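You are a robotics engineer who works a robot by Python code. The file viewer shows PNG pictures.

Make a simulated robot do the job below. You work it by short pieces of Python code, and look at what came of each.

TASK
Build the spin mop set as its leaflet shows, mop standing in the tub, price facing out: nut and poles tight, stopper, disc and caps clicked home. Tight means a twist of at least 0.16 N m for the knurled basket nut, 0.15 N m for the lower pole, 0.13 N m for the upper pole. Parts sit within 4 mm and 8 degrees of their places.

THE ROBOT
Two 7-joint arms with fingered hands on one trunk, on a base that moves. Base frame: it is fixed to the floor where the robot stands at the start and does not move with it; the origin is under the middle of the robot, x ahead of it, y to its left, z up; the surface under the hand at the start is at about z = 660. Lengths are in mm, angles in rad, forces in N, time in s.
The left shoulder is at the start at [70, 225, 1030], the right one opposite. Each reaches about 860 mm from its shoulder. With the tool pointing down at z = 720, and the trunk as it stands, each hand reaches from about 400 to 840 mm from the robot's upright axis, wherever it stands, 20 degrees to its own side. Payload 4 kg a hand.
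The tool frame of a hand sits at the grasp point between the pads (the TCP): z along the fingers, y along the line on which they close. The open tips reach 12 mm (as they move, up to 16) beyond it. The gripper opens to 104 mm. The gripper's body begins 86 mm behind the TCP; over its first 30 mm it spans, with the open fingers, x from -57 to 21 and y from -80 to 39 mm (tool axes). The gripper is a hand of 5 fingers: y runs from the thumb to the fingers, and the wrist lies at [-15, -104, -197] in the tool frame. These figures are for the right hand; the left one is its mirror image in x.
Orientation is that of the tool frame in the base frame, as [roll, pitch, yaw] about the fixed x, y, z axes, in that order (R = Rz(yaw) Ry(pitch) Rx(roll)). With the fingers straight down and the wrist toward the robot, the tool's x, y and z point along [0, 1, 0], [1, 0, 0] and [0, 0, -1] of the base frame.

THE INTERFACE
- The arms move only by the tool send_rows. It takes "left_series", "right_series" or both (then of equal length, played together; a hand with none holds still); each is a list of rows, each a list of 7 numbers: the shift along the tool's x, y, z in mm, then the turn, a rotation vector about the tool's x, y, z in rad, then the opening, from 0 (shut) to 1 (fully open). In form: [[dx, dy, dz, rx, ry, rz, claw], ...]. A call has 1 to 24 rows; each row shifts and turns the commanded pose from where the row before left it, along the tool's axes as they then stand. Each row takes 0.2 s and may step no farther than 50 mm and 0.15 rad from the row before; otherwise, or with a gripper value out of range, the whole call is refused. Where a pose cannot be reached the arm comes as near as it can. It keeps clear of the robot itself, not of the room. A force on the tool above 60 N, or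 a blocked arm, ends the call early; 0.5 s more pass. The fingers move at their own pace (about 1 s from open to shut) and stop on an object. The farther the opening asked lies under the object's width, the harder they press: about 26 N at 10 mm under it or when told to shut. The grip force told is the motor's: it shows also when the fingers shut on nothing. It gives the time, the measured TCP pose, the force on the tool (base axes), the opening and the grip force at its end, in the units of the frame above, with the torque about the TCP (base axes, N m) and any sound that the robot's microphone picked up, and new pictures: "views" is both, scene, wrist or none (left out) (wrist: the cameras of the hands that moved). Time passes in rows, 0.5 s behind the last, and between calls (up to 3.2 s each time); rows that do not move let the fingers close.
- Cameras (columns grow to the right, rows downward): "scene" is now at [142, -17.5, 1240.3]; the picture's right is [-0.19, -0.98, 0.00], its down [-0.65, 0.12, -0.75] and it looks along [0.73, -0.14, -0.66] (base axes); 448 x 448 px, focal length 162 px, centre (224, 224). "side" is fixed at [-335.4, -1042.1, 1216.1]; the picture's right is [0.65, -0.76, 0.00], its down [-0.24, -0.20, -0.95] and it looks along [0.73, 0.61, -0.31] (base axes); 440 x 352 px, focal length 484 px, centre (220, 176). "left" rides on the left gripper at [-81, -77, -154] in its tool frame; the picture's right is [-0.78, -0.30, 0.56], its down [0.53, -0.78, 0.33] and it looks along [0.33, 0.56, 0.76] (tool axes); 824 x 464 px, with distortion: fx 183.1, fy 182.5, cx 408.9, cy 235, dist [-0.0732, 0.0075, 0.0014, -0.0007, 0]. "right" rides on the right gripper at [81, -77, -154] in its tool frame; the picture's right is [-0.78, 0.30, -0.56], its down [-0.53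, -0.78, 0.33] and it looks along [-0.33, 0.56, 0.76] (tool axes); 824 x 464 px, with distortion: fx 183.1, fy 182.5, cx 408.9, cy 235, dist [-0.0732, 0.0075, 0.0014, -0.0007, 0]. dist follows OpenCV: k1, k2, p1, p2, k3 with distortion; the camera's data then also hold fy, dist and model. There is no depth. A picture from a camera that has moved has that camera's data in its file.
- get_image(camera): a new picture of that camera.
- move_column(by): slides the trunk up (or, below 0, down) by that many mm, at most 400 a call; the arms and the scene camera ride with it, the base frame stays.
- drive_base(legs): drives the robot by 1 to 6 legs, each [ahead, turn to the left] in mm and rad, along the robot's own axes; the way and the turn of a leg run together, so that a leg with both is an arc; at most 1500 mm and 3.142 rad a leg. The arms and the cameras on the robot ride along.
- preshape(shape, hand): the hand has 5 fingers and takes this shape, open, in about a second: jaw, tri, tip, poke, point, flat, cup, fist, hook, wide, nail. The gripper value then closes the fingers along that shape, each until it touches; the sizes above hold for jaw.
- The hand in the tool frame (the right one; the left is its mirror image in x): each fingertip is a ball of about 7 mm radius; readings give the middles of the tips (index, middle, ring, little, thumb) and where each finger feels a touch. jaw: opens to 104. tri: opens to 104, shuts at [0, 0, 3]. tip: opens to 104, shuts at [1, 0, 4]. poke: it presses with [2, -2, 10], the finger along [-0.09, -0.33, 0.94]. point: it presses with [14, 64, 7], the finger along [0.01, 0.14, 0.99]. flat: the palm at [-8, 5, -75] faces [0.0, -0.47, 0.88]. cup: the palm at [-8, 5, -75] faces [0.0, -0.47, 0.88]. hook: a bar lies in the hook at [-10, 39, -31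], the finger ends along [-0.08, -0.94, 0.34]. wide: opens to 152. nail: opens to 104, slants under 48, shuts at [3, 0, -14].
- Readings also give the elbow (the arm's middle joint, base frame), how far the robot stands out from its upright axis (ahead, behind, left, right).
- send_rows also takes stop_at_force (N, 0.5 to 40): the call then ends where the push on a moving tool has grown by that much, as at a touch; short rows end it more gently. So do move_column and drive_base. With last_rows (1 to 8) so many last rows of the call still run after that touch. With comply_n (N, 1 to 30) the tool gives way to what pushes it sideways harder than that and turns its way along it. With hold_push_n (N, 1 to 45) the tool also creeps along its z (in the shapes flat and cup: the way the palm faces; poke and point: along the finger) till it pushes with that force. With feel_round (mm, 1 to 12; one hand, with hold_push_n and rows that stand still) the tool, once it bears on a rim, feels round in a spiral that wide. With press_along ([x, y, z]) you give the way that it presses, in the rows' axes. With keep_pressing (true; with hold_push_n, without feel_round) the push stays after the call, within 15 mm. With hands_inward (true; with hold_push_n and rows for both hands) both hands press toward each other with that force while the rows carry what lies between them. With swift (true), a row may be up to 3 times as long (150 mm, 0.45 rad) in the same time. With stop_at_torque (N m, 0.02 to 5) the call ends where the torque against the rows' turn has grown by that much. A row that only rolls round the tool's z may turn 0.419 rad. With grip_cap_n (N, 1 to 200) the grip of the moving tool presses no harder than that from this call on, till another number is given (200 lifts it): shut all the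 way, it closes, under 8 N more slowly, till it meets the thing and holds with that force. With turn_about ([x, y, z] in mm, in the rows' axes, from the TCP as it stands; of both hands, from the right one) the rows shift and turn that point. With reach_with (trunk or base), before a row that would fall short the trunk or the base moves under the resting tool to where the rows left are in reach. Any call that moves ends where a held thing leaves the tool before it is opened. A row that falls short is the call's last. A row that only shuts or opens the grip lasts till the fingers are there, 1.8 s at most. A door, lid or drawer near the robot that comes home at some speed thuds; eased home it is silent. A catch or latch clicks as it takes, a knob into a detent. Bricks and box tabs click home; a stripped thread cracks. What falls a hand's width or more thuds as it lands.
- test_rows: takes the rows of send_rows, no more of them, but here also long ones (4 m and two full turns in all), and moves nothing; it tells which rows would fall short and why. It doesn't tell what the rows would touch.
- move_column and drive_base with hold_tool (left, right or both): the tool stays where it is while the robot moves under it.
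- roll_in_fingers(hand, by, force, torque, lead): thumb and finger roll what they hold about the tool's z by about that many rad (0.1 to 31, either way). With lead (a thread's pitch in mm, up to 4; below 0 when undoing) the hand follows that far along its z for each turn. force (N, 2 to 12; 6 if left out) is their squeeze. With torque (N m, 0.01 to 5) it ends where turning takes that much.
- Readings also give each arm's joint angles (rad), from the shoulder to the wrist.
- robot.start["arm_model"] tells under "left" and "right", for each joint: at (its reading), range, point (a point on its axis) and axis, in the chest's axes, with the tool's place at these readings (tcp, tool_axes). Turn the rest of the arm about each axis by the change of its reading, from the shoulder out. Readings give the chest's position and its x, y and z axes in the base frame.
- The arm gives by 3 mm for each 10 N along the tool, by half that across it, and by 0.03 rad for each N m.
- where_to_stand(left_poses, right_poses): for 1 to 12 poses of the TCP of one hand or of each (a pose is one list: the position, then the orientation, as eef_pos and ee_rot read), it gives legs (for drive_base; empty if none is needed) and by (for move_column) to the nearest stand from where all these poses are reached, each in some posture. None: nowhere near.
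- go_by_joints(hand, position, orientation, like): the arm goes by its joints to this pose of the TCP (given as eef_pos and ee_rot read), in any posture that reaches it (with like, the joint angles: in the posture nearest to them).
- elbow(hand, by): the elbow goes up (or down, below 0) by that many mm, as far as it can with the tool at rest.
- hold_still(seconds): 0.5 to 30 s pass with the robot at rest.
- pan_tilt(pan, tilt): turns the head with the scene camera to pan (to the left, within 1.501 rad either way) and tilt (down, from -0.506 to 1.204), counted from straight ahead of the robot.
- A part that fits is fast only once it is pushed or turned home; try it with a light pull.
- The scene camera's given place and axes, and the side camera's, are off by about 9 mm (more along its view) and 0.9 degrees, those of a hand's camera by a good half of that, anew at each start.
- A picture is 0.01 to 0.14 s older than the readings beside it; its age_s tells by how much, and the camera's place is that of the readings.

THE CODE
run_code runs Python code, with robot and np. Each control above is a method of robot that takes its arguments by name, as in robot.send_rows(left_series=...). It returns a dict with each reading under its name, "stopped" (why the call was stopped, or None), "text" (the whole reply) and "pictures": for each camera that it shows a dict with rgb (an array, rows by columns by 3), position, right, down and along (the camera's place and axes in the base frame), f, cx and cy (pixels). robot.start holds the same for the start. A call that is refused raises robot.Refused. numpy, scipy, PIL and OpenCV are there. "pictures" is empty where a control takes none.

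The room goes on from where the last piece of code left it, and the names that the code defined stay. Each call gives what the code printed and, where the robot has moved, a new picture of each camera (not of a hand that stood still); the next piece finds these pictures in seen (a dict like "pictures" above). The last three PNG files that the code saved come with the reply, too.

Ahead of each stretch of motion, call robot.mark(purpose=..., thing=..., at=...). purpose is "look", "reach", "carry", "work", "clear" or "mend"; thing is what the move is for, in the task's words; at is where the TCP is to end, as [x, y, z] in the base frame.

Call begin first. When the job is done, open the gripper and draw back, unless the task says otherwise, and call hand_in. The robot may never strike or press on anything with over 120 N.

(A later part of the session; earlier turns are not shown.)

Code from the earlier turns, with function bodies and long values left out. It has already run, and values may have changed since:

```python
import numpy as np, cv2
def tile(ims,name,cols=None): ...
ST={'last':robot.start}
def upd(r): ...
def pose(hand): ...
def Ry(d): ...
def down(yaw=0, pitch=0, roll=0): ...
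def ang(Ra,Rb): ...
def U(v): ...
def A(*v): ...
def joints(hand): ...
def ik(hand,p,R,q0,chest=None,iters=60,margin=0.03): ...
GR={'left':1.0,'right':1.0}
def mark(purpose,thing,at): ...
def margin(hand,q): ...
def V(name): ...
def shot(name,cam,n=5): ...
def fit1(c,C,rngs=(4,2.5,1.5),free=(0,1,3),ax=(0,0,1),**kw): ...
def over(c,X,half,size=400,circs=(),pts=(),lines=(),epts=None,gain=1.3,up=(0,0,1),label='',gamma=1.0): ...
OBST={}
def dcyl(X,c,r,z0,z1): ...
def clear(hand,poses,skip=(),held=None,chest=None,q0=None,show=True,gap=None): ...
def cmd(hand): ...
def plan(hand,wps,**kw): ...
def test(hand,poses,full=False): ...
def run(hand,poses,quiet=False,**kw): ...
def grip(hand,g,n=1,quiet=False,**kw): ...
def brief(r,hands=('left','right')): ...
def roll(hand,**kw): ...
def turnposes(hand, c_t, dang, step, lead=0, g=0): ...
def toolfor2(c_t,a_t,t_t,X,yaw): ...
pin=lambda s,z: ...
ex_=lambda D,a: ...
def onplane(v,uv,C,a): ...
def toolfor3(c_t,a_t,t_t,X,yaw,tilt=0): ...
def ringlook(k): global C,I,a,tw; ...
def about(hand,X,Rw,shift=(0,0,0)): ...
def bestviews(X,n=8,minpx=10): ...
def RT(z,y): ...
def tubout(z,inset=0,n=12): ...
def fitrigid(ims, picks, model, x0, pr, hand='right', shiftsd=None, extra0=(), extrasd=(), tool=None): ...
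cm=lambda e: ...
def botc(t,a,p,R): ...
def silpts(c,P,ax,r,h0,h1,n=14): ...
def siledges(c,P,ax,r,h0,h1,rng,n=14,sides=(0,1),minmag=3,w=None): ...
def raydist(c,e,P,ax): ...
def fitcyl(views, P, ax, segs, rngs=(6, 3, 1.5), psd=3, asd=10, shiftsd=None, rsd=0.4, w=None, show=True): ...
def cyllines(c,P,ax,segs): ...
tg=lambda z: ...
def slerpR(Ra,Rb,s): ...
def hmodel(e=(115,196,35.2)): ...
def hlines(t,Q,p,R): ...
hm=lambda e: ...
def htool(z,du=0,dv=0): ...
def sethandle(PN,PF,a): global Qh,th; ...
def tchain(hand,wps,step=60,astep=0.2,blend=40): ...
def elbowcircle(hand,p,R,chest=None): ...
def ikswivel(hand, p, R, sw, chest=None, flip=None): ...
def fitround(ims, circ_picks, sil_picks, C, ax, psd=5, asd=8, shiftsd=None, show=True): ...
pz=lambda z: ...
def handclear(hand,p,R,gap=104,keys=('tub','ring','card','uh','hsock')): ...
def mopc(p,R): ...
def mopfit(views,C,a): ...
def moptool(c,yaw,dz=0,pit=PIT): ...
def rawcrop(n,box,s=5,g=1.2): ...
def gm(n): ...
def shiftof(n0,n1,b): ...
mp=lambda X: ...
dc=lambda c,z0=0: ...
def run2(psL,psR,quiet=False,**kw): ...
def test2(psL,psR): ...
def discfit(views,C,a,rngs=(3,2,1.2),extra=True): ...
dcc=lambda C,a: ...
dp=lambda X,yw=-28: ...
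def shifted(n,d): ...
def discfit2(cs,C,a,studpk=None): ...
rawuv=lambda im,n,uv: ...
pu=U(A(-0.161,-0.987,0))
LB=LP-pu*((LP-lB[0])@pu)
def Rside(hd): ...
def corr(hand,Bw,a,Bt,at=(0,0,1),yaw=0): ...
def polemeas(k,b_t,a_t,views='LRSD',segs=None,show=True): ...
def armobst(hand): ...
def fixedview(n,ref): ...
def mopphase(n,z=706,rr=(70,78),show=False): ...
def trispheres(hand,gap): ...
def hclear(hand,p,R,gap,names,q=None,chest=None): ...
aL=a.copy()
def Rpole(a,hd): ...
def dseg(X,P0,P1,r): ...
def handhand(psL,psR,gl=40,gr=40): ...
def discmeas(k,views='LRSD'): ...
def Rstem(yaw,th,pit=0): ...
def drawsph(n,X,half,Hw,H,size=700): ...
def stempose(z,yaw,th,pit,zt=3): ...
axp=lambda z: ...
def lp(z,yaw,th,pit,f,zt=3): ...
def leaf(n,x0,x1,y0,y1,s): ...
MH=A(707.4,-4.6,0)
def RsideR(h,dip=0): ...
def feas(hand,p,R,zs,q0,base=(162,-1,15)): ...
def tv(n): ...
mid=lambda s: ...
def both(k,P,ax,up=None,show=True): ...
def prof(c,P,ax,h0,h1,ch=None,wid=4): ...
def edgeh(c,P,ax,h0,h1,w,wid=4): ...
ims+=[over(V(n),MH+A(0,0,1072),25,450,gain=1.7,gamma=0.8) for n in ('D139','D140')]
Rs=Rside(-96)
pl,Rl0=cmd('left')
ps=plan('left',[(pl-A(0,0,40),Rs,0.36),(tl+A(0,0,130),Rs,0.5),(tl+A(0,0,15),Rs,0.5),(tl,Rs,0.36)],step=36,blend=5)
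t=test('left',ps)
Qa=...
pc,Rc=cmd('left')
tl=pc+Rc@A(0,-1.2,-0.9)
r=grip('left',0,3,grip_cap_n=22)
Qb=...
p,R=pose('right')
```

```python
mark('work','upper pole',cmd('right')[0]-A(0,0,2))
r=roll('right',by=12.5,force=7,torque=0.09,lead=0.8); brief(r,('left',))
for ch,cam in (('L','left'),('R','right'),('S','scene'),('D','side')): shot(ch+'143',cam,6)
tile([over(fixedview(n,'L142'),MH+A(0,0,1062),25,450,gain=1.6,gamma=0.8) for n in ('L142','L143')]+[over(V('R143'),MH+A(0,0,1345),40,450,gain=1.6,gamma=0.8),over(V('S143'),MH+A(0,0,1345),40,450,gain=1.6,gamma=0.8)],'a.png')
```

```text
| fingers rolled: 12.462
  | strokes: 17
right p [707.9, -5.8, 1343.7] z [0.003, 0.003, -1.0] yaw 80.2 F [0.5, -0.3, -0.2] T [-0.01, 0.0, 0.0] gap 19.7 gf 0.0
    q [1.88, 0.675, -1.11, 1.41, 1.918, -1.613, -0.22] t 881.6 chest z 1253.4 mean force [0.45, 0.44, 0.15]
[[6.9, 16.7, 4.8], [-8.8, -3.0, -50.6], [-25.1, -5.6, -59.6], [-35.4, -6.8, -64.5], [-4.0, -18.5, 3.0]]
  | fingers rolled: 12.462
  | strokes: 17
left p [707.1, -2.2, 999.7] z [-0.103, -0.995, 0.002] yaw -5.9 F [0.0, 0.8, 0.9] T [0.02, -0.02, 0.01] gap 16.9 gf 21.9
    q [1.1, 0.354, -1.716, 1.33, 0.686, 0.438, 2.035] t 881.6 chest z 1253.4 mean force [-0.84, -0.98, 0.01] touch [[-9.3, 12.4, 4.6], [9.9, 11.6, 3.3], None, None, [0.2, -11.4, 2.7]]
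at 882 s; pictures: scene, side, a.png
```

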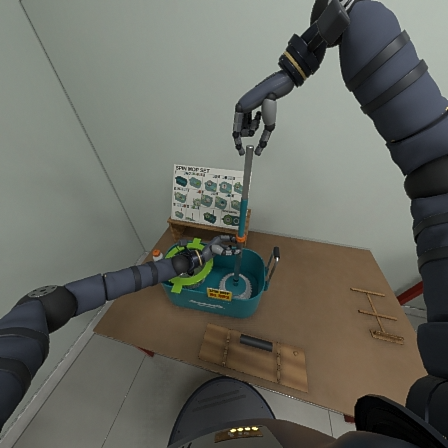

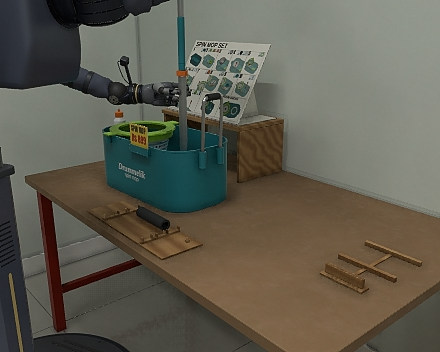

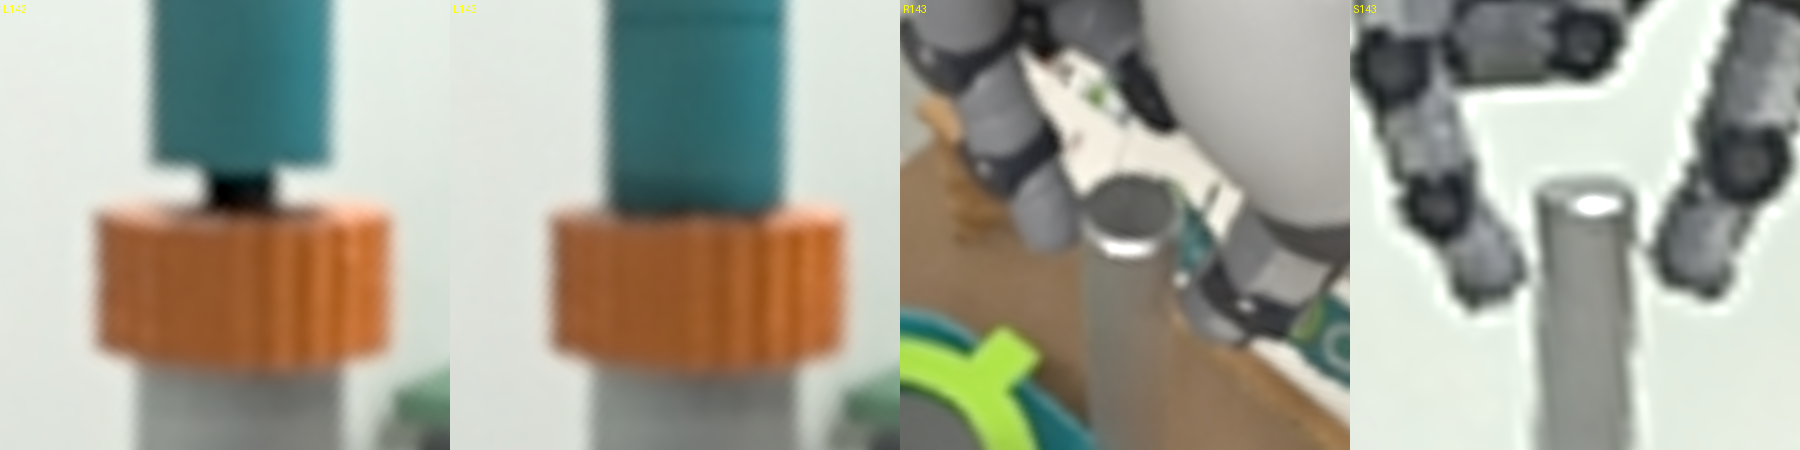

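```python
a122=U(A(0.052,-0.084,0.995)); B122=A(707.61,-9.19,769.)
for n in ('L122','L123','L115','R109','L94','L95','L96'):
    c=V(n); d=A(707,-5,765)-c['position']; print(n,np.linalg.norm(d).round(0),np.degrees(np.arccos(-U(d)@(a122 if n=='L122' else aL if n=='R109' else A(0,0,1)))).round(1))
ims=[over(V('L122'),B122,25,600,gain=3.0,gamma=0.8),over(V('L115'),A(707,-3,765),25,600,gain=3.0,gamma=0.8),over(V('R109'),A(709.7,-26,775),30,600,gain=3.0,gamma=0.8),
     over(V('L95'),A(706,-3,760),30,600,gain=3.0,gamma=0.8),over(V('R143'),A(707,-5,760),30,600,gain=3.0,gamma=0.8),over(V('R127'),A(707,-5,760),30,600,gain=3.0,gamma=0.8)]
tile(ims,'a.png',3)
```

```text
L122 185.0 18.2
L123 185.0 16.2
L115 203.0 14.6
R109 450.0 28.1
L94 206.0 32.2
L95 188.0 36.7
L96 192.0 35.5
at 882 s; pictures: a.png
```

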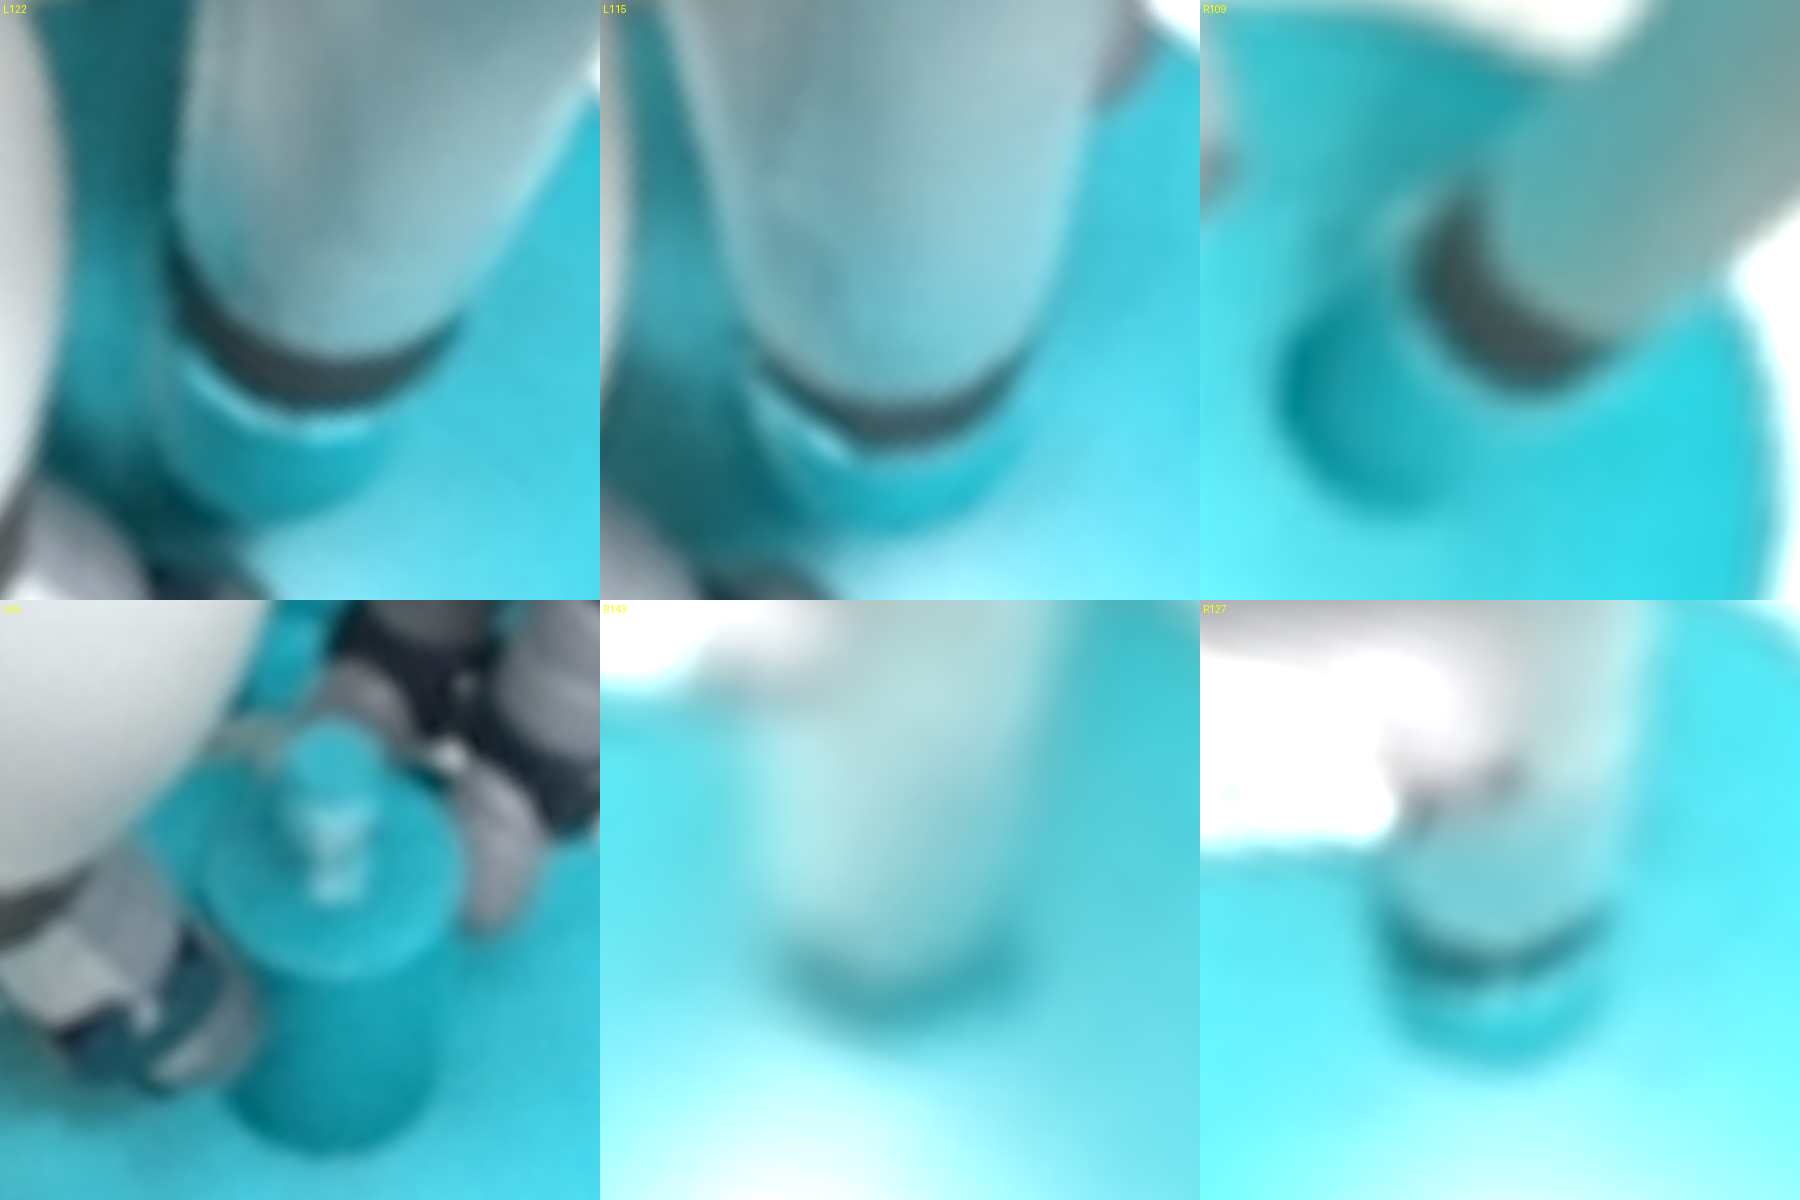

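```python
def rimfit(n,ax=(0,0,1),C0=(706,-3,717.5)):
    C,e,rm=fit1(V(n),[*C0,52.4],free=(0,1,2),ax=ax); return C,len(e),rm
ims=[]
for n in ('L95','L96'):
    C,ne,rm=rimfit(n); print(n,C,ne,rm)
    for h in (44.5,50):
        Cs,e,rm=fit1(V(n),[C[0],C[1],C[2]+h,13],free=(0,1,3),rngs=(2.5,1.5)); print('  stem',h,Cs-np.r_[C[:3],0],len(e),rm)
    ims.append(over(V(n),C[:3]+A(0,0,42),32,600,gain=2.8,gamma=0.8,circs=[(*C[:2],C[2]+44.5,13),(*C[:2],C[2]+61,4.5),(*C[:2],C[2]+12,13)]))
for n,ax in (('L122',a122),('L123',A(0,0,1))):
    C,ne,rm=rimfit(n,ax,(704,-4,720) if n=='L122' else (707.5,-5,717.5)); print(n,C,ne,rm)
    ims.append(over(V(n),C[:3]+ax*42,22,600,gain=2.8,gamma=0.8,circs=[(*(C[:3]+ax*44.5),13,ax),(*(C[:3]+ax*12),13,ax)]))
ims.append(over(V('L97'),LB+pu*10,30,600,gain=2.0,circs=[(*LB,12,pu),(*(LB+pu*14),12,pu)]))
bv=bestviews(LB,6); print(bv)
ims.append(over(V(bv[0][0]),LB+pu*10,30,600,gain=2.0,circs=[(*LB,12,pu),(*(LB+pu*14),12,pu)]))
tile(ims,'a.png',3)
```

```text
L95 [706.62  -5.79 720.41  52.4 ] 32 0.3053553551672611
  stem 44.5 [ 0.66 -0.47 44.5  12.8 ] 41 0.23506898453050962
  stem 50 [-3.25 -1.46 50.   12.38] 40 0.22145297510921147
L96 [706.89  -3.39 726.26  52.4 ] 30 0.25812210884898246
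  stem 44.5 [ 1.07 -0.78 44.5  12.86] 41 0.22216658393403702
  stem 50 [-2.91 -1.83 50.   12.37] 41 0.2251405003438112
L122 [706.68  -5.27 728.11  52.4 ] 22 0.1661933083220947
L123 [706.71  -4.8  722.03  52.4 ] 20 0.17642329563600712
[('L6', np.float64(4.01)), ('R25', np.float64(1.63)), ('R48', np.float64(1.32)), ('R91', np.float64(1.2)), ('R53', np.float64(1.1)), ('R41', np.float64(1.09))]
at 882 s; pictures: a.png
```

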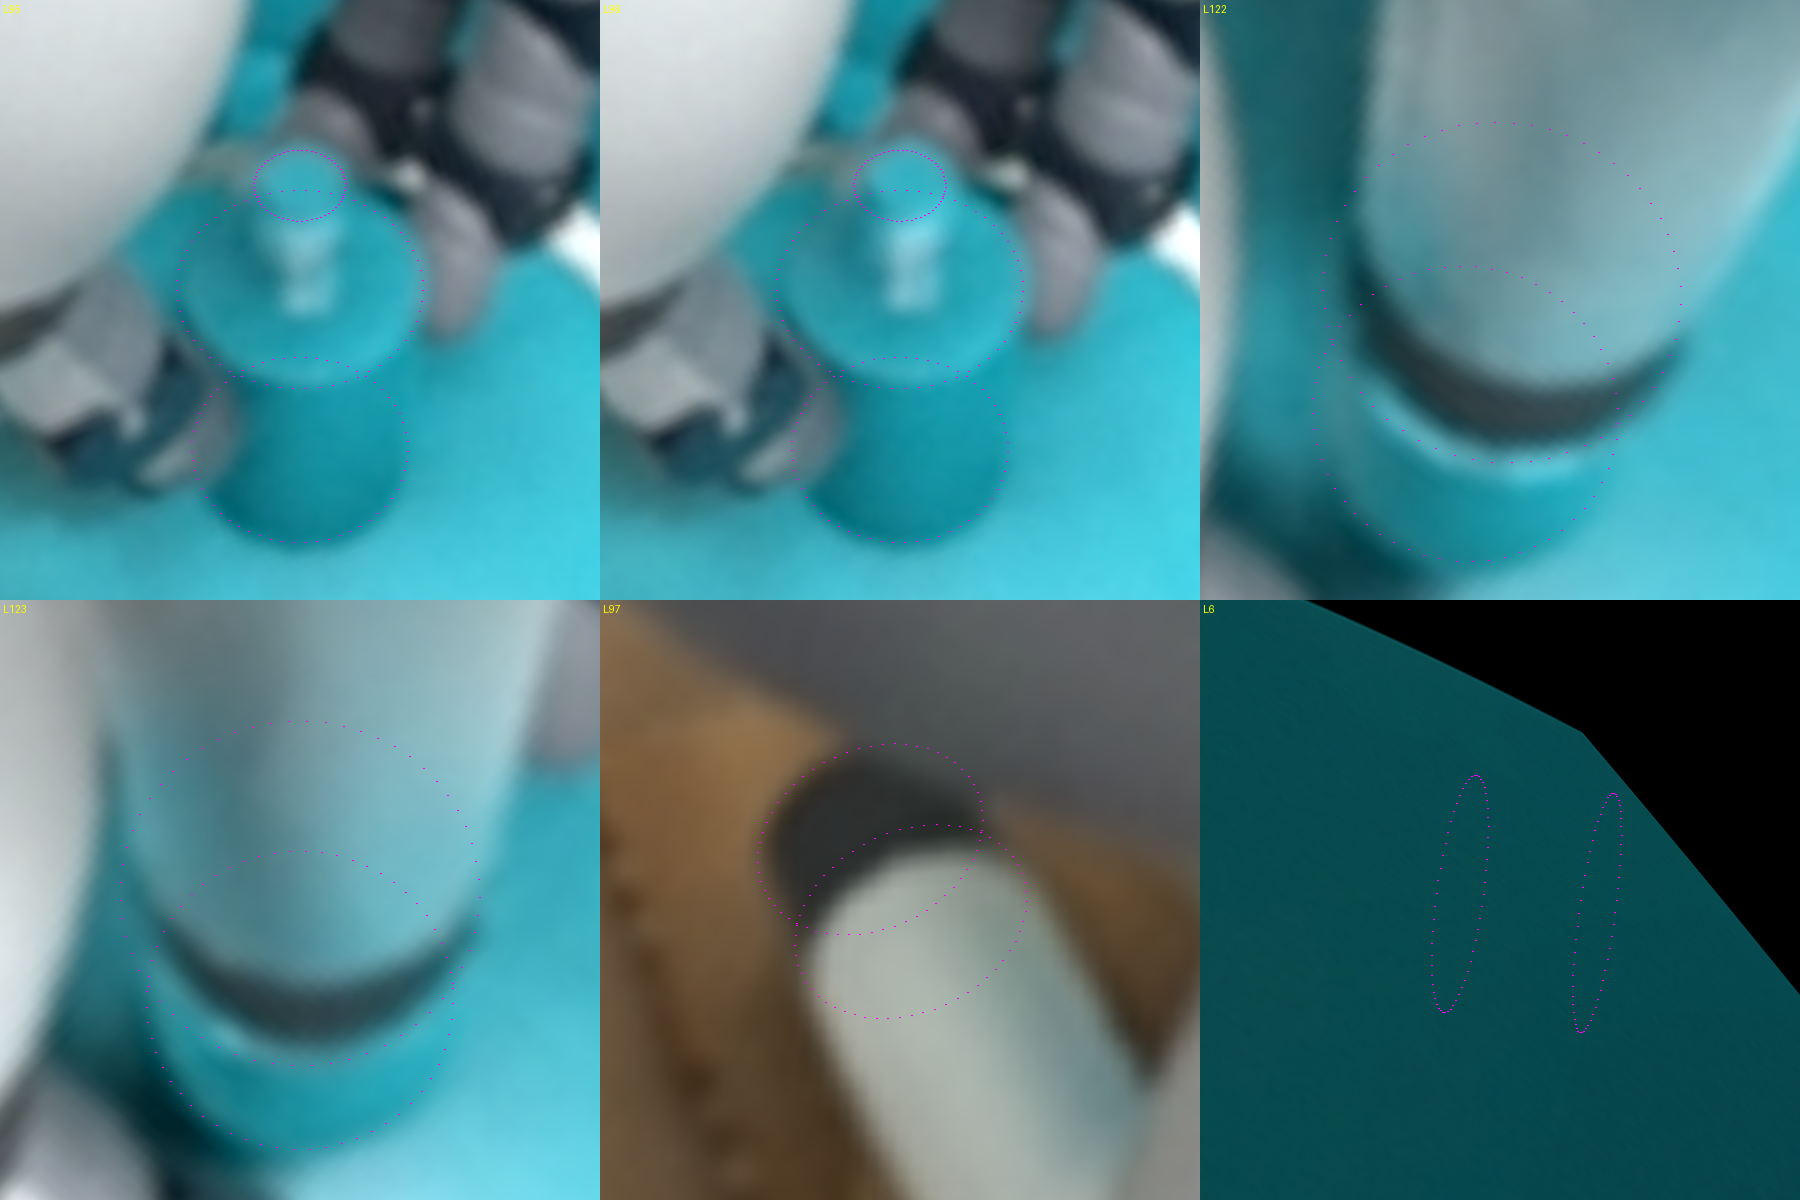

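```python
mark('work','upper pole',cmd('right')[0]-A(0,0,1))
r=roll('right',by=4.5,force=7,torque=0.07,lead=1.2); brief(r,('left',))
for ch,cam in (('L','left'),('R','right'),('S','scene'),('D','side')): shot(ch+'144',cam,6)
tile([over(fixedview(n,'L142'),MH+A(0,0,1066),25,450,gain=1.6,gamma=0.8) for n in ('L143','L144')]+[over(V('R144'),MH+A(0,0,1345),40,450,gain=1.6,gamma=0.8),over(V('S144'),MH+A(0,0,1345),40,450,gain=1.6,gamma=0.8)],'a.png')
```

```text
| fingers rolled: 4.485
  | strokes: 8
right p [707.9, -6.0, 1343.2] z [0.003, 0.005, -1.0] yaw 80.2 F [0.3, -0.1, 0.4] T [-0.05, -0.03, 0.01] gap 20.4 gf 0.0
    q [1.88, 0.677, -1.11, 1.412, 1.918, -1.613, -0.22] t 900.3 chest z 1253.4 mean force [0.42, -0.1, 0.1]
[[4.3, 17.6, 3.9], [-7.7, -3.9, -50.5], [-24.9, -7.5, -58.2], [-37.1, -6.0, -65.2], [-3.4, -17.0, 3.3]]
  | fingers rolled: 4.485
  | strokes: 8
left p [707.5, -2.0, 999.9] z [-0.103, -0.995, 0.002] yaw -5.9 F [0.3, -0.7, 1.5] T [-0.03, -0.05, 0.02] gap 16.9 gf 22.0
    q [1.1, 0.354, -1.714, 1.328, 0.686, 0.44, 2.033] t 900.3 chest z 1253.4 mean force [-0.41, 0.55, 0.79] touch [[-7.3, 11.3, 5.1], [9.0, 11.3, 4.0], None, None, [0.4, -12.8, 3.3]]
at 900 s; pictures: scene, side, a.png
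```

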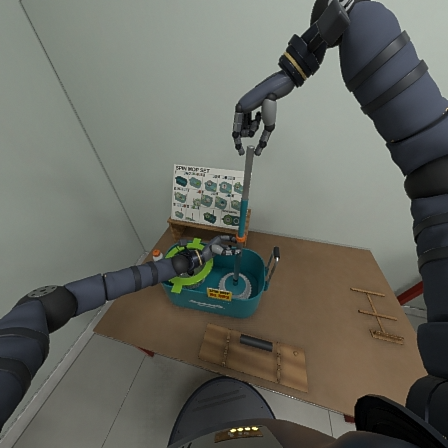

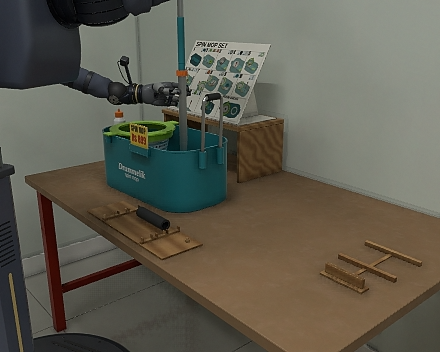

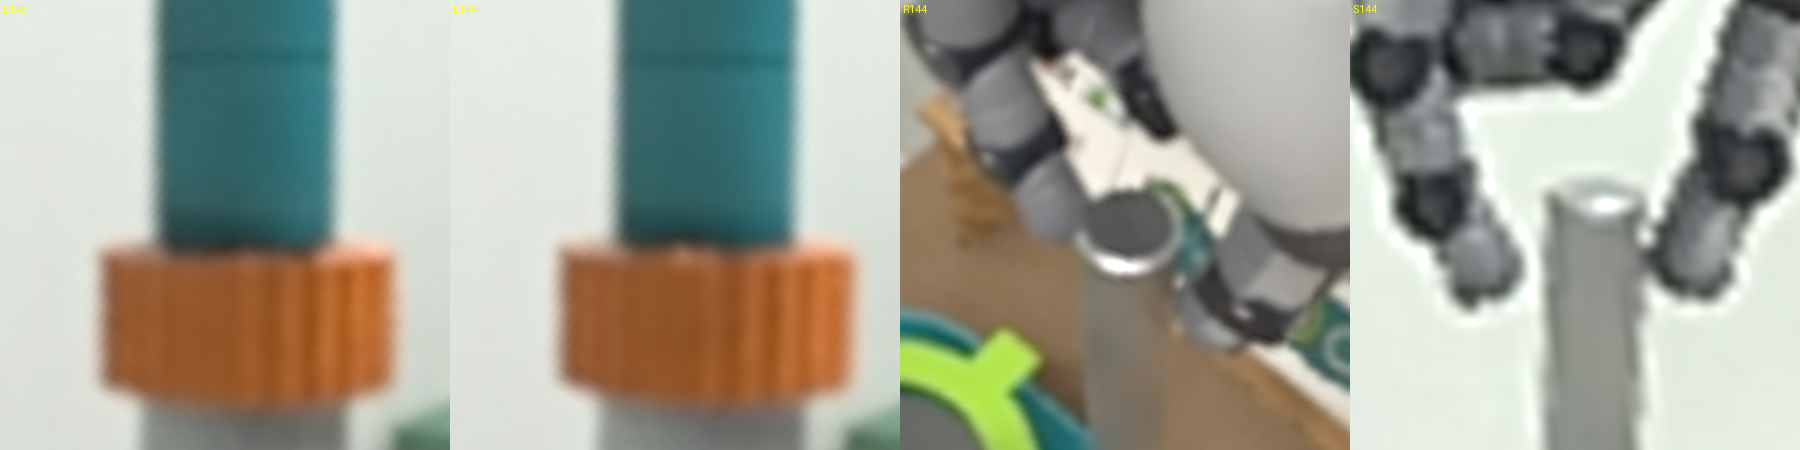

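```python
OBST['upole']=lambda X: dcyl(X,(707.3,-6.5),10.5,1060,1353); OBST['larm']=armobst('left')
pr,Rr=cmd('right'); PU=A(707.2,-6.3,1175)
for h0 in (115,100,85):
    Rg=RsideR(h0); g=PU-Rg@A(0,0,3.5); mid=lambda s: slerpR(Rr,Rg,s)
    wps=[(pr+A(0,0,32),Rr,0.35),(pr+A(20,-70,25),mid(0.2),0.4),(g-Rg[:,2]*85+A(0,0,70),mid(0.75),0.42),(g-Rg[:,2]*50,Rg,0.42),(g-Rg[:,2]*14,Rg,0.4)]
    ps=plan('right',wps,step=38,astep=0.13,blend=22)
    turn=[(PU-RsideR(h)@A(0,0,3.5),RsideR(h),0) for h in np.arange(h0,h0-50,-10)]
    q=clear('right',ps); clear('right',turn,q0=q,gap=16); print(h0,test('right',ps),'|',test('right',ps+turn))
```

```text
n 17 ikerr 0.0 margin 0.03 qend [ 0.79  1.15 -0.88  1.8   2.81 -0.56  0.05] | hand-upole 4@0#32, hand-lpole 52@16#24
n 5 ikerr 0.2 margin 0.03 qend [ 0.66  1.2  -0.93  2.35  2.83  0.64 -0.07] | hand-upole -4@4#0, hand-lpole 44@0#24
115 every row is in reach | every row is in reach
n 17 ikerr 0.1 margin 0.03 qend [ 0.61  1.24 -0.76  2.04  2.78 -0.16  0.06] | hand-upole 5@0#32, hand-lpole 52@16#24
n 5 ikerr 0.2 margin 0.06 qend [ 0.72  1.05 -1.04  2.44  2.78  1.11 -0.16] | hand-upole -4@4#0, hand-lpole 45@0#24
100 every row is in reach | every row is in reach
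n 18 ikerr 0.2 margin 0.03 qend [ 0.52  1.27 -0.75  2.25  2.83  0.28 -0.02] | hand-upole 5@0#32, hand-lpole 52@17#24
n 5 ikerr 0.1 margin 0.03 qend [ 0.67  0.78 -1.02  2.44  2.64  1.52 -0.34] | hand-upole -4@4#0, hand-lpole 45@0#24
85 every row is in reach | every row is in reach
at 900 s; pictures: scene, side
```

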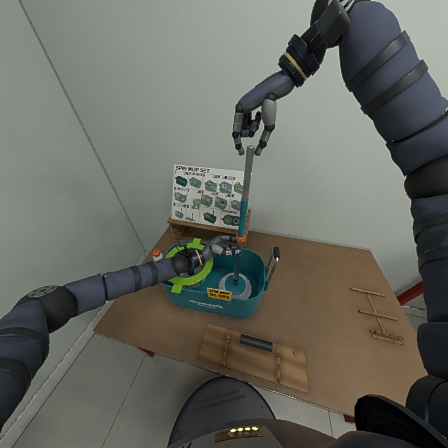

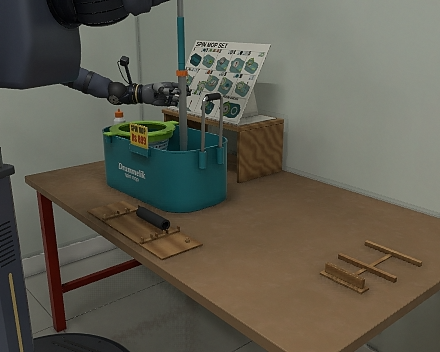

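```python
def RslR(yaw,th): return down(yaw)@Ry(th)
print(np.degrees(ang(RslR(10,90),RsideR(100))))
for zc in (1175,1130):
  for th in (45,55,65,75):
    for y0 in (50,35,20):
        q=A(1.5,0.9,-1.3,1.9,2.0,-0.9,0.1); out=[]
        for yaw in (y0,y0-20,y0-40):
            R=RslR(yaw,th); q,e=ik('right',A(707.2,-6.3,zc)-R@A(0,0,3.5),R,q); out.append('%.2f/q5 %.1f q6 %.1f q2 %.1f%s'%(margin('right',q),q[4],q[5],q[1],'' if e<1 else 'X'))
        print(zc,th,y0,out)
```

```text
1.2724311377879398e-14
1175 45 50 ['0.64/q5 2.2 q6 -1.1 q2 1.0', '0.63/q5 1.9 q6 -0.8 q2 1.1', '0.40/q5 1.4 q6 -0.8 q2 1.2']
1175 45 35 ['0.70/q5 2.0 q6 -0.9 q2 1.1', '0.45/q5 1.5 q6 -0.7 q2 1.2', '0.26/q5 1.0 q6 -1.0 q2 1.2']
1175 45 20 ['0.51/q5 1.7 q6 -0.7 q2 1.2', '0.30/q5 1.1 q6 -0.9 q2 1.2', '0.18/q5 0.8 q6 -1.3 q2 1.1']
1175 55 50 ['0.49/q5 2.4 q6 -1.1 q2 1.0', '0.66/q5 2.1 q6 -0.7 q2 1.2', '0.40/q5 1.4 q6 -0.5 q2 1.3']
1175 55 35 ['0.66/q5 2.2 q6 -0.8 q2 1.1', '0.46/q5 1.6 q6 -0.6 q2 1.2', '0.23/q5 0.9 q6 -0.8 q2 1.2']
1175 55 20 ['0.52/q5 1.8 q6 -0.6 q2 1.2', '0.28/q5 1.0 q6 -0.7 q2 1.3', '0.12/q5 0.6 q6 -1.1 q2 1.1']
1175 65 50 ['0.34/q5 2.5 q6 -1.1 q2 1.0', '0.51/q5 2.4 q6 -0.7 q2 1.2', '0.40/q5 1.5 q6 -0.3 q2 1.3']
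1175 65 35 ['0.46/q5 2.4 q6 -0.8 q2 1.1', '0.47/q5 1.9 q6 -0.4 q2 1.3', '0.22/q5 0.7 q6 -0.6 q2 1.3']
1175 65 20 ['0.54/q5 2.1 q6 -0.5 q2 1.2', '0.28/q5 0.9 q6 -0.5 q2 1.3', '0.09/q5 0.4 q6 -1.0 q2 1.2']
1175 75 50 ['0.20/q5 2.7 q6 -1.1 q2 1.0', '0.28/q5 2.6 q6 -0.6 q2 1.2', '0.42/q5 2.0 q6 -0.1 q2 1.3']
1175 75 35 ['0.26/q5 2.6 q6 -0.8 q2 1.1', '0.49/q5 2.3 q6 -0.2 q2 1.3', '0.04/q5 2.8 q6 0.4 q2 1.2']
1175 75 20 ['0.46/q5 2.4 q6 -0.4 q2 1.2', '0.04/q5 2.6 q6 0.3 q2 1.2', '0.03/q5 2.8 q6 0.9 q2 1.1X']
1130 45 50 ['0.65/q5 2.2 q6 -1.0 q2 1.0', '0.62/q5 1.9 q6 -0.7 q2 1.1', '0.38/q5 1.2 q6 -0.7 q2 1.2']
1130 45 35 ['0.69/q5 2.0 q6 -0.8 q2 1.1', '0.44/q5 1.4 q6 -0.6 q2 1.2', '0.25/q5 0.9 q6 -0.9 q2 1.2']
1130 45 20 ['0.50/q5 1.6 q6 -0.6 q2 1.2', '0.29/q5 1.0 q6 -0.8 q2 1.2', '0.16/q5 0.7 q6 -1.3 q2 1.1']
1130 55 50 ['0.49/q5 2.4 q6 -1.0 q2 1.0', '0.66/q5 2.1 q6 -0.6 q2 1.2', '0.40/q5 1.3 q6 -0.4 q2 1.3']
1130 55 35 ['0.66/q5 2.2 q6 -0.7 q2 1.1', '0.46/q5 1.6 q6 -0.4 q2 1.2', '0.23/q5 0.7 q6 -0.7 q2 1.2']
1130 55 20 ['0.52/q5 1.8 q6 -0.5 q2 1.2', '0.28/q5 0.8 q6 -0.6 q2 1.3', '0.12/q5 0.5 q6 -1.1 q2 1.1']
1130 65 50 ['0.34/q5 2.5 q6 -1.1 q2 1.0', '0.47/q5 2.4 q6 -0.6 q2 1.2', '0.42/q5 1.3 q6 -0.2 q2 1.3']
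1130 65 35 ['0.44/q5 2.4 q6 -0.7 q2 1.1', '0.49/q5 1.9 q6 -0.3 q2 1.3', '0.24/q5 0.5 q6 -0.5 q2 1.3']
1130 65 20 ['0.56/q5 2.1 q6 -0.4 q2 1.2', '0.29/q5 0.6 q6 -0.4 q2 1.3', '0.11/q5 0.2 q6 -1.0 q2 1.2']
1130 75 50 ['0.20/q5 2.7 q6 -1.1 q2 0.9', '0.23/q5 2.6 q6 -0.6 q2 1.1', '0.45/q5 2.4 q6 -0.0 q2 1.3']
1130 75 35 ['0.23/q5 2.6 q6 -0.7 q2 1.1', '0.40/q5 2.5 q6 -0.2 q2 1.3', '0.09/q5 2.8 q6 0.4 q2 1.3']
1130 75 20 ['0.37/q5 2.5 q6 -0.4 q2 1.2', '0.20/q5 2.7 q6 0.3 q2 1.3', '0.03/q5 2.8 q6 1.0 q2 1.0']
at 900 s; pictures: none, as the robot has not moved
```

```python
def rp(z,yaw,th):
    R=RslR(yaw,th); return A(707.3,-6.6,z)-R@A(0,0.3,3.5),R
keys=[(1342,77,18,0.6),(1335,73,34,0.45),(1260,63,52,0.42),(1185,55,60,0.4),(1170,55,60,0.33)]
GR['right']=1.0
ps=plan('right',[(*rp(*k[:3]),k[3]) for k in keys],step=32,astep=0.12,blend=10)
q=joints('right'); out=[]
for p_,R_,g in ps:
    q,e=ik('right',p_,R_,q); d=hclear('right',p_,R_,104*g,('upole','larm','uh','lpole'),q); out.append(tuple(d.values()))
print(out); t=test('right',ps); print(t)
if t.startswith('every'):
    mark('reach','upper pole',ps[-1][0])
    r=upd(robot.preshape(shape='tri',hand='right'))
    r=run('right',ps)
    for ch,cam in (('L','left'),('R','right'),('S','scene'),('D','side')): shot(ch+'145',cam,6)
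    Qb,ab=fitcyl(['S145','R145','L145','D145'],A(707.3,-6.6,1170),A(0,0,1),{'S145':[(10.2,-90,-30),(9,70,170)],'R145':[(10.2,15,40),(9,50,120)],'L145':[(10.2,-100,-25),(9,50,90)],'D145':[(10.2,-100,-30)]},rngs=(4,2,1.5),psd=3,asd=0.7)
    p,R=pose('right'); print(R.T@(Qb-p),R.T@ab, r['right_fingertips'])
    tile([over(V(n),A(707.3,-6.6,1170),60,600,gain=1.6,gamma=0.8,lines=cyllines(V(n),Qb,ab,[(10.2,-105,43),(9,43,180)])) for n in ('L145','R145','S145')],'a.png')
```

```text
[(22, 259, 323, 256), (23, 263, 319, 254), (22, 267, 315, 253), (18, 269, 310, 250), (14, 267, 303, 245), (12, 259, 295, 234), (12, 240, 285, 209), (11, 222, 274, 183), (10, 203, 248, 155), (10, 184, 215, 123), (9, 155, 183, 92), (6, 139, 169, 76)]
every row is in reach
  | right joints allow a turn about the tool's z of: [2.269, -1.396]
right p [706.1, -11.3, 1172.1] z [-0.712, 0.495, -0.498] yaw 54.9 F [-0.2, -0.3, 0.0] T [0.03, 0.04, 0.04] gap 34.3 gf 0.0
    q [1.253, 0.908, -1.073, 1.443, 2.379, -1.239, 0.08] t 904.1 chest z 1256.3
    cmd [ 707.95   -9.83 1171.87]
cyl [ 704.04   -7.26 1170.  ] [-0.004, -0.012, 1.0] sd [0.97 1.27 0.09 0.11] shifts [[0.2, 1.4, 0.0, -0.2], [-0.2, -0.2, -0.0, -0.1], [-0.0, 0.1, 0.0, -0.3], [0.1, -0.1, -0.0, 0.0]] {('S145', 0): (26, 0.12), ('S145', 1): (27, 0.09), ('R145', 0): (28, 0.24), ('R145', 1): (28, 0.16), ('L145', 0): (28, 0.16), ('L145', 1): (28, 0.47), ('D145', 0): (28, 0.1)}
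[0.19 2.14 4.52] [ 0.87 -0.02 -0.5 ] [[8.8, 23.6, 3.7], [-9.1, 25.2, 3.6], [-25.4, -7.9, -56.7], [-36.9, -8.1, -63.4], [-0.1, -21.5, 3.5]]
at 904 s; pictures: scene, right, side, a.png
```

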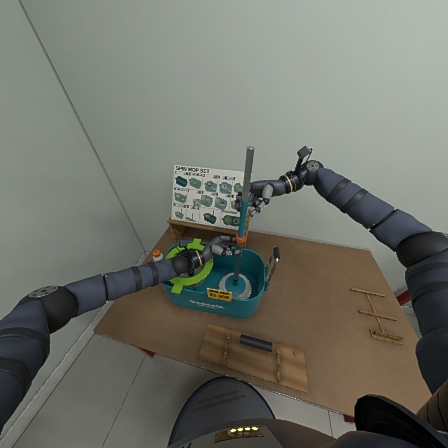

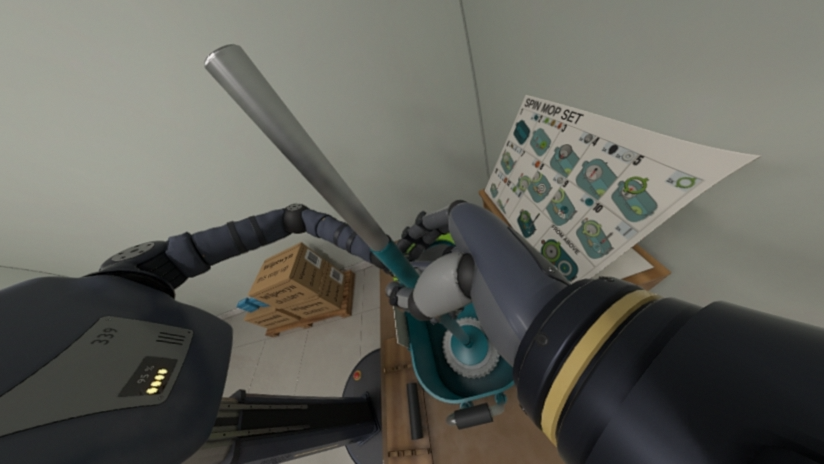

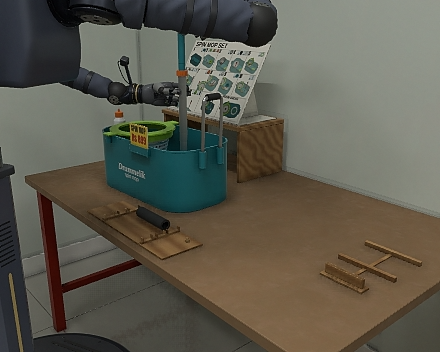

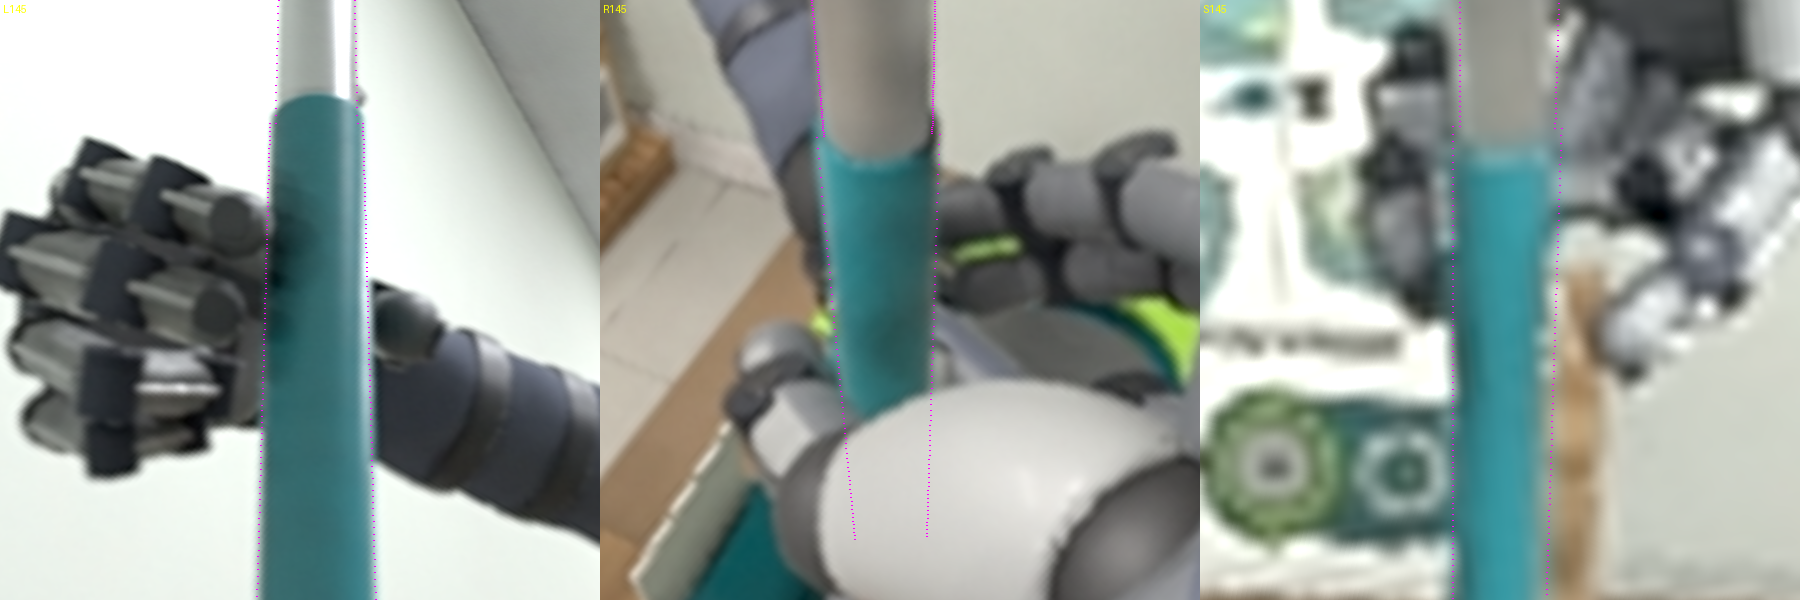

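```python
pc,Rc=cmd('right'); tp=pc+Rc@A(0.4,1.5,0.7)
mark('work','upper pole',tp)
r=run('right',[(tp,Rc,0.25),(tp,Rc,0)],grip_cap_n=8,quiet=True)
r=grip('right',0,2); print(r['right_fingertips'])
ok=r.get('right_touch') and r['right_touch'][4] is not None and abs(r['right_touch'][4][2]-3)<3
if ok:
    r=grip('right',0,3,grip_cap_n=24); print(r['right_fingertips']); brief(r,('left',))
```

```text
| right joints allow a turn about the tool's z of: [2.269, -1.396]
right p [706.8, -9.2, 1173.4] z [-0.711, 0.495, -0.498] yaw 55.0 F [0.7, 0.5, -0.5] T [0.01, -0.01, 0.01] gap 18.3 gf 8.0
    q [1.255, 0.904, -1.073, 1.443, 2.375, -1.236, 0.082] t 906.2 chest z 1256.3 mean force [0.03, 0.6, -0.1] touch [[8.4, 11.3, 1.9], [-7.8, 11.0, 5.1], None, None, [1.1, -9.0, 3.0]]
    cmd [ 707.18   -8.87 1173.01]
[[9.1, 16.8, 3.2], [-8.1, 16.3, 3.8], [-24.4, -6.8, -63.3], [-35.8, -6.9, -69.2], [0.0, -15.1, 2.8]]
  | right joints allow a turn about the tool's z of: [2.269, -1.396]
right p [706.7, -9.2, 1173.4] z [-0.711, 0.495, -0.498] yaw 55.0 F [0.5, 1.2, 0.2] T [0.0, -0.03, -0.03] gap 16.5 gf 23.7
    q [1.255, 0.904, -1.073, 1.443, 2.375, -1.236, 0.08] t 907.0 chest z 1256.3 mean force [-0.14, 0.36, 0.33] touch [[9.1, 12.2, 3.1], [-9.5, 10.5, 4.4], None, None, [0.9, -9.4, 3.0]]
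    cmd [ 707.05   -8.96 1173.12]
[[9.1, 16.8, 3.2], [-9.9, 14.9, 3.2], [-24.3, -3.7, -65.5], [-36.6, -4.1, -69.6], [-0.5, -13.6, 1.7]]
  | right joints allow a turn about the tool's z of: [2.269, -1.396]
left p [707.3, -2.5, 1000.0] z [-0.103, -0.995, 0.002] yaw -5.9 F [1.5, -0.3, 2.0] T [0.0, 0.02, 0.05] gap 17.0 gf 22.0
    q [1.096, 0.351, -1.716, 1.323, 0.684, 0.443, 2.033] t 907.0 chest z 1256.3 mean force [0.46, -0.4, 2.17] touch [[-7.1, 11.4, 3.8], [8.5, 11.0, 3.5], None, None, [-0.7, -12.0, 3.1]]
at 907 s; pictures: scene, right, side
```

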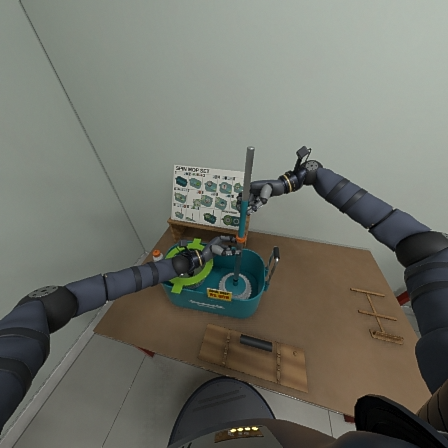

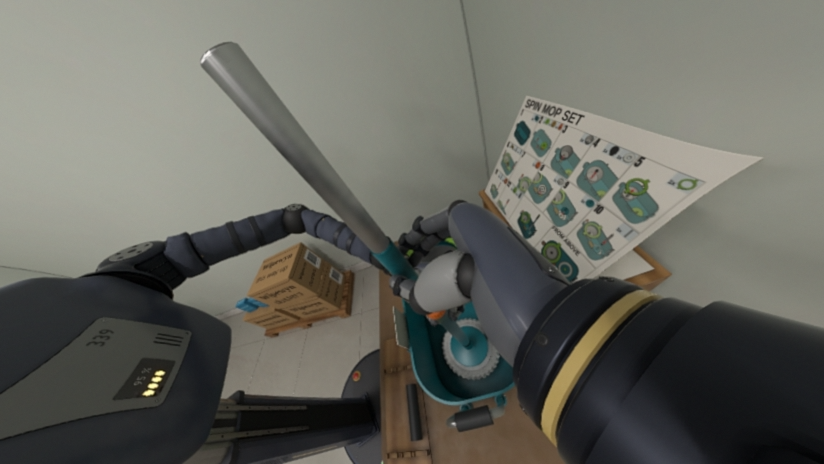

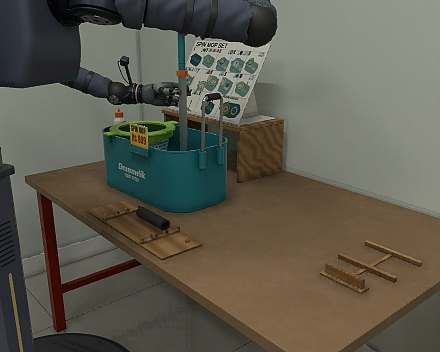

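```python
pl,Rl0=cmd('left'); pr,Rr=cmd('right')
mark('work','upper pole',pr+A(0,0,3))
r=run2([(pl+A(0,0,3),Rl0,0)]*3,[(pr+A(0,0,3),Rr,0)]*3)
ps=turnposes('right',(0,1.0,3.3),41,0.03,lead=2.5)
r=run('right',ps,stop_at_torque=0.19); brief(r,('left',)); print(r['left_fingertips'],r['right_fingertips'])
TQ=(r['right_wrist_torque'],r['left_wrist_torque'])
shot('L146','left',6); shot('R146','right',6)
tile([over(fixedview(n,'L142'),MH+A(0,0,1066),25,450,gain=1.6,gamma=0.8) for n in ('L144','L146')],'a.png')
```

```text
| left joints allow a turn about the tool's z of: [1.047, -0.873]
  | right joints allow a turn about the tool's z of: [2.269, -1.396]
left p [706.6, -1.8, 1003.2] z [-0.103, -0.995, 0.002] yaw -5.9 F [0.6, 0.1, -1.0] T [-0.01, 0.03, 0.01] gap 17.0 gf 21.7
    q [1.101, 0.354, -1.716, 1.33, 0.686, 0.436, 2.037] t 907.8 chest z 1256.3 mean force [-0.15, -0.03, -0.26] touch [[-8.4, 11.0, 4.1], [8.6, 11.2, 4.0], None, None, [0.2, -12.0, 2.6]]
right p [708.2, -9.1, 1174.9] z [-0.711, 0.495, -0.498] yaw 55.0 F [-0.9, -0.2, -2.7] T [0.0, -0.02, 0.04] gap 16.5 gf 24.3
    q [1.26, 0.901, -1.072, 1.438, 2.375, -1.239, 0.086] t 907.8 chest z 1256.3 mean force [-0.04, -0.01, -2.95] touch [[8.3, 12.4, 2.3], [-8.8, 11.2, 4.3], None, None, [-0.1, -8.8, 2.7]]
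    cmd [ 707.     -2.18 1002.88] [ 707.26   -8.98 1176.12]
  | right joints allow a turn about the tool's z of: [2.793, -0.175]
right p [706.3, -9.0, 1174.0] z [-0.214, 0.84, -0.499] yaw 14.2 F [0.2, -0.4, -0.8] T [0.02, -0.02, 0.22] gap 16.0 gf 23.8
    q [1.351, 1.262, -1.297, 2.066, 1.635, -0.501, 1.136] t 916.5 chest z 1254.2 touch [[6.5, 13.0, 3.6], [-8.1, 10.9, 9.1], None, None, [-0.5, -8.1, 2.7]]
    cmd [ 705.46   -9.42 1175.45]
  | right joints allow a turn about the tool's z of: [2.793, -0.175]
left p [706.2, -1.8, 1002.7] z [-0.107, -0.994, 0.005] yaw -6.1 F [-0.8, 0.0, -2.9] T [-0.01, 0.0, -0.16] gap 17.9 gf 22.0
    q [1.107, 0.356, -1.719, 1.333, 0.684, 0.44, 2.042] t 916.5 chest z 1254.2 touch [[-7.7, 11.5, 3.1], [10.6, 11.3, 3.1], None, None, [-0.1, -11.3, 2.4]]
[[-8.1, 16.3, 4.0], [10.1, 16.2, 4.3], [24.8, -4.3, -64.7], [36.8, -5.9, -70.6], [-0.2, -15.7, 2.0]] [[7.1, 15.4, 4.0], [-10.8, 13.7, 2.9], [-24.3, -3.7, -65.5], [-36.8, -5.3, -70.6], [-0.7, -13.1, 1.8]]
at 917 s; pictures: scene, right, side, a.png
```

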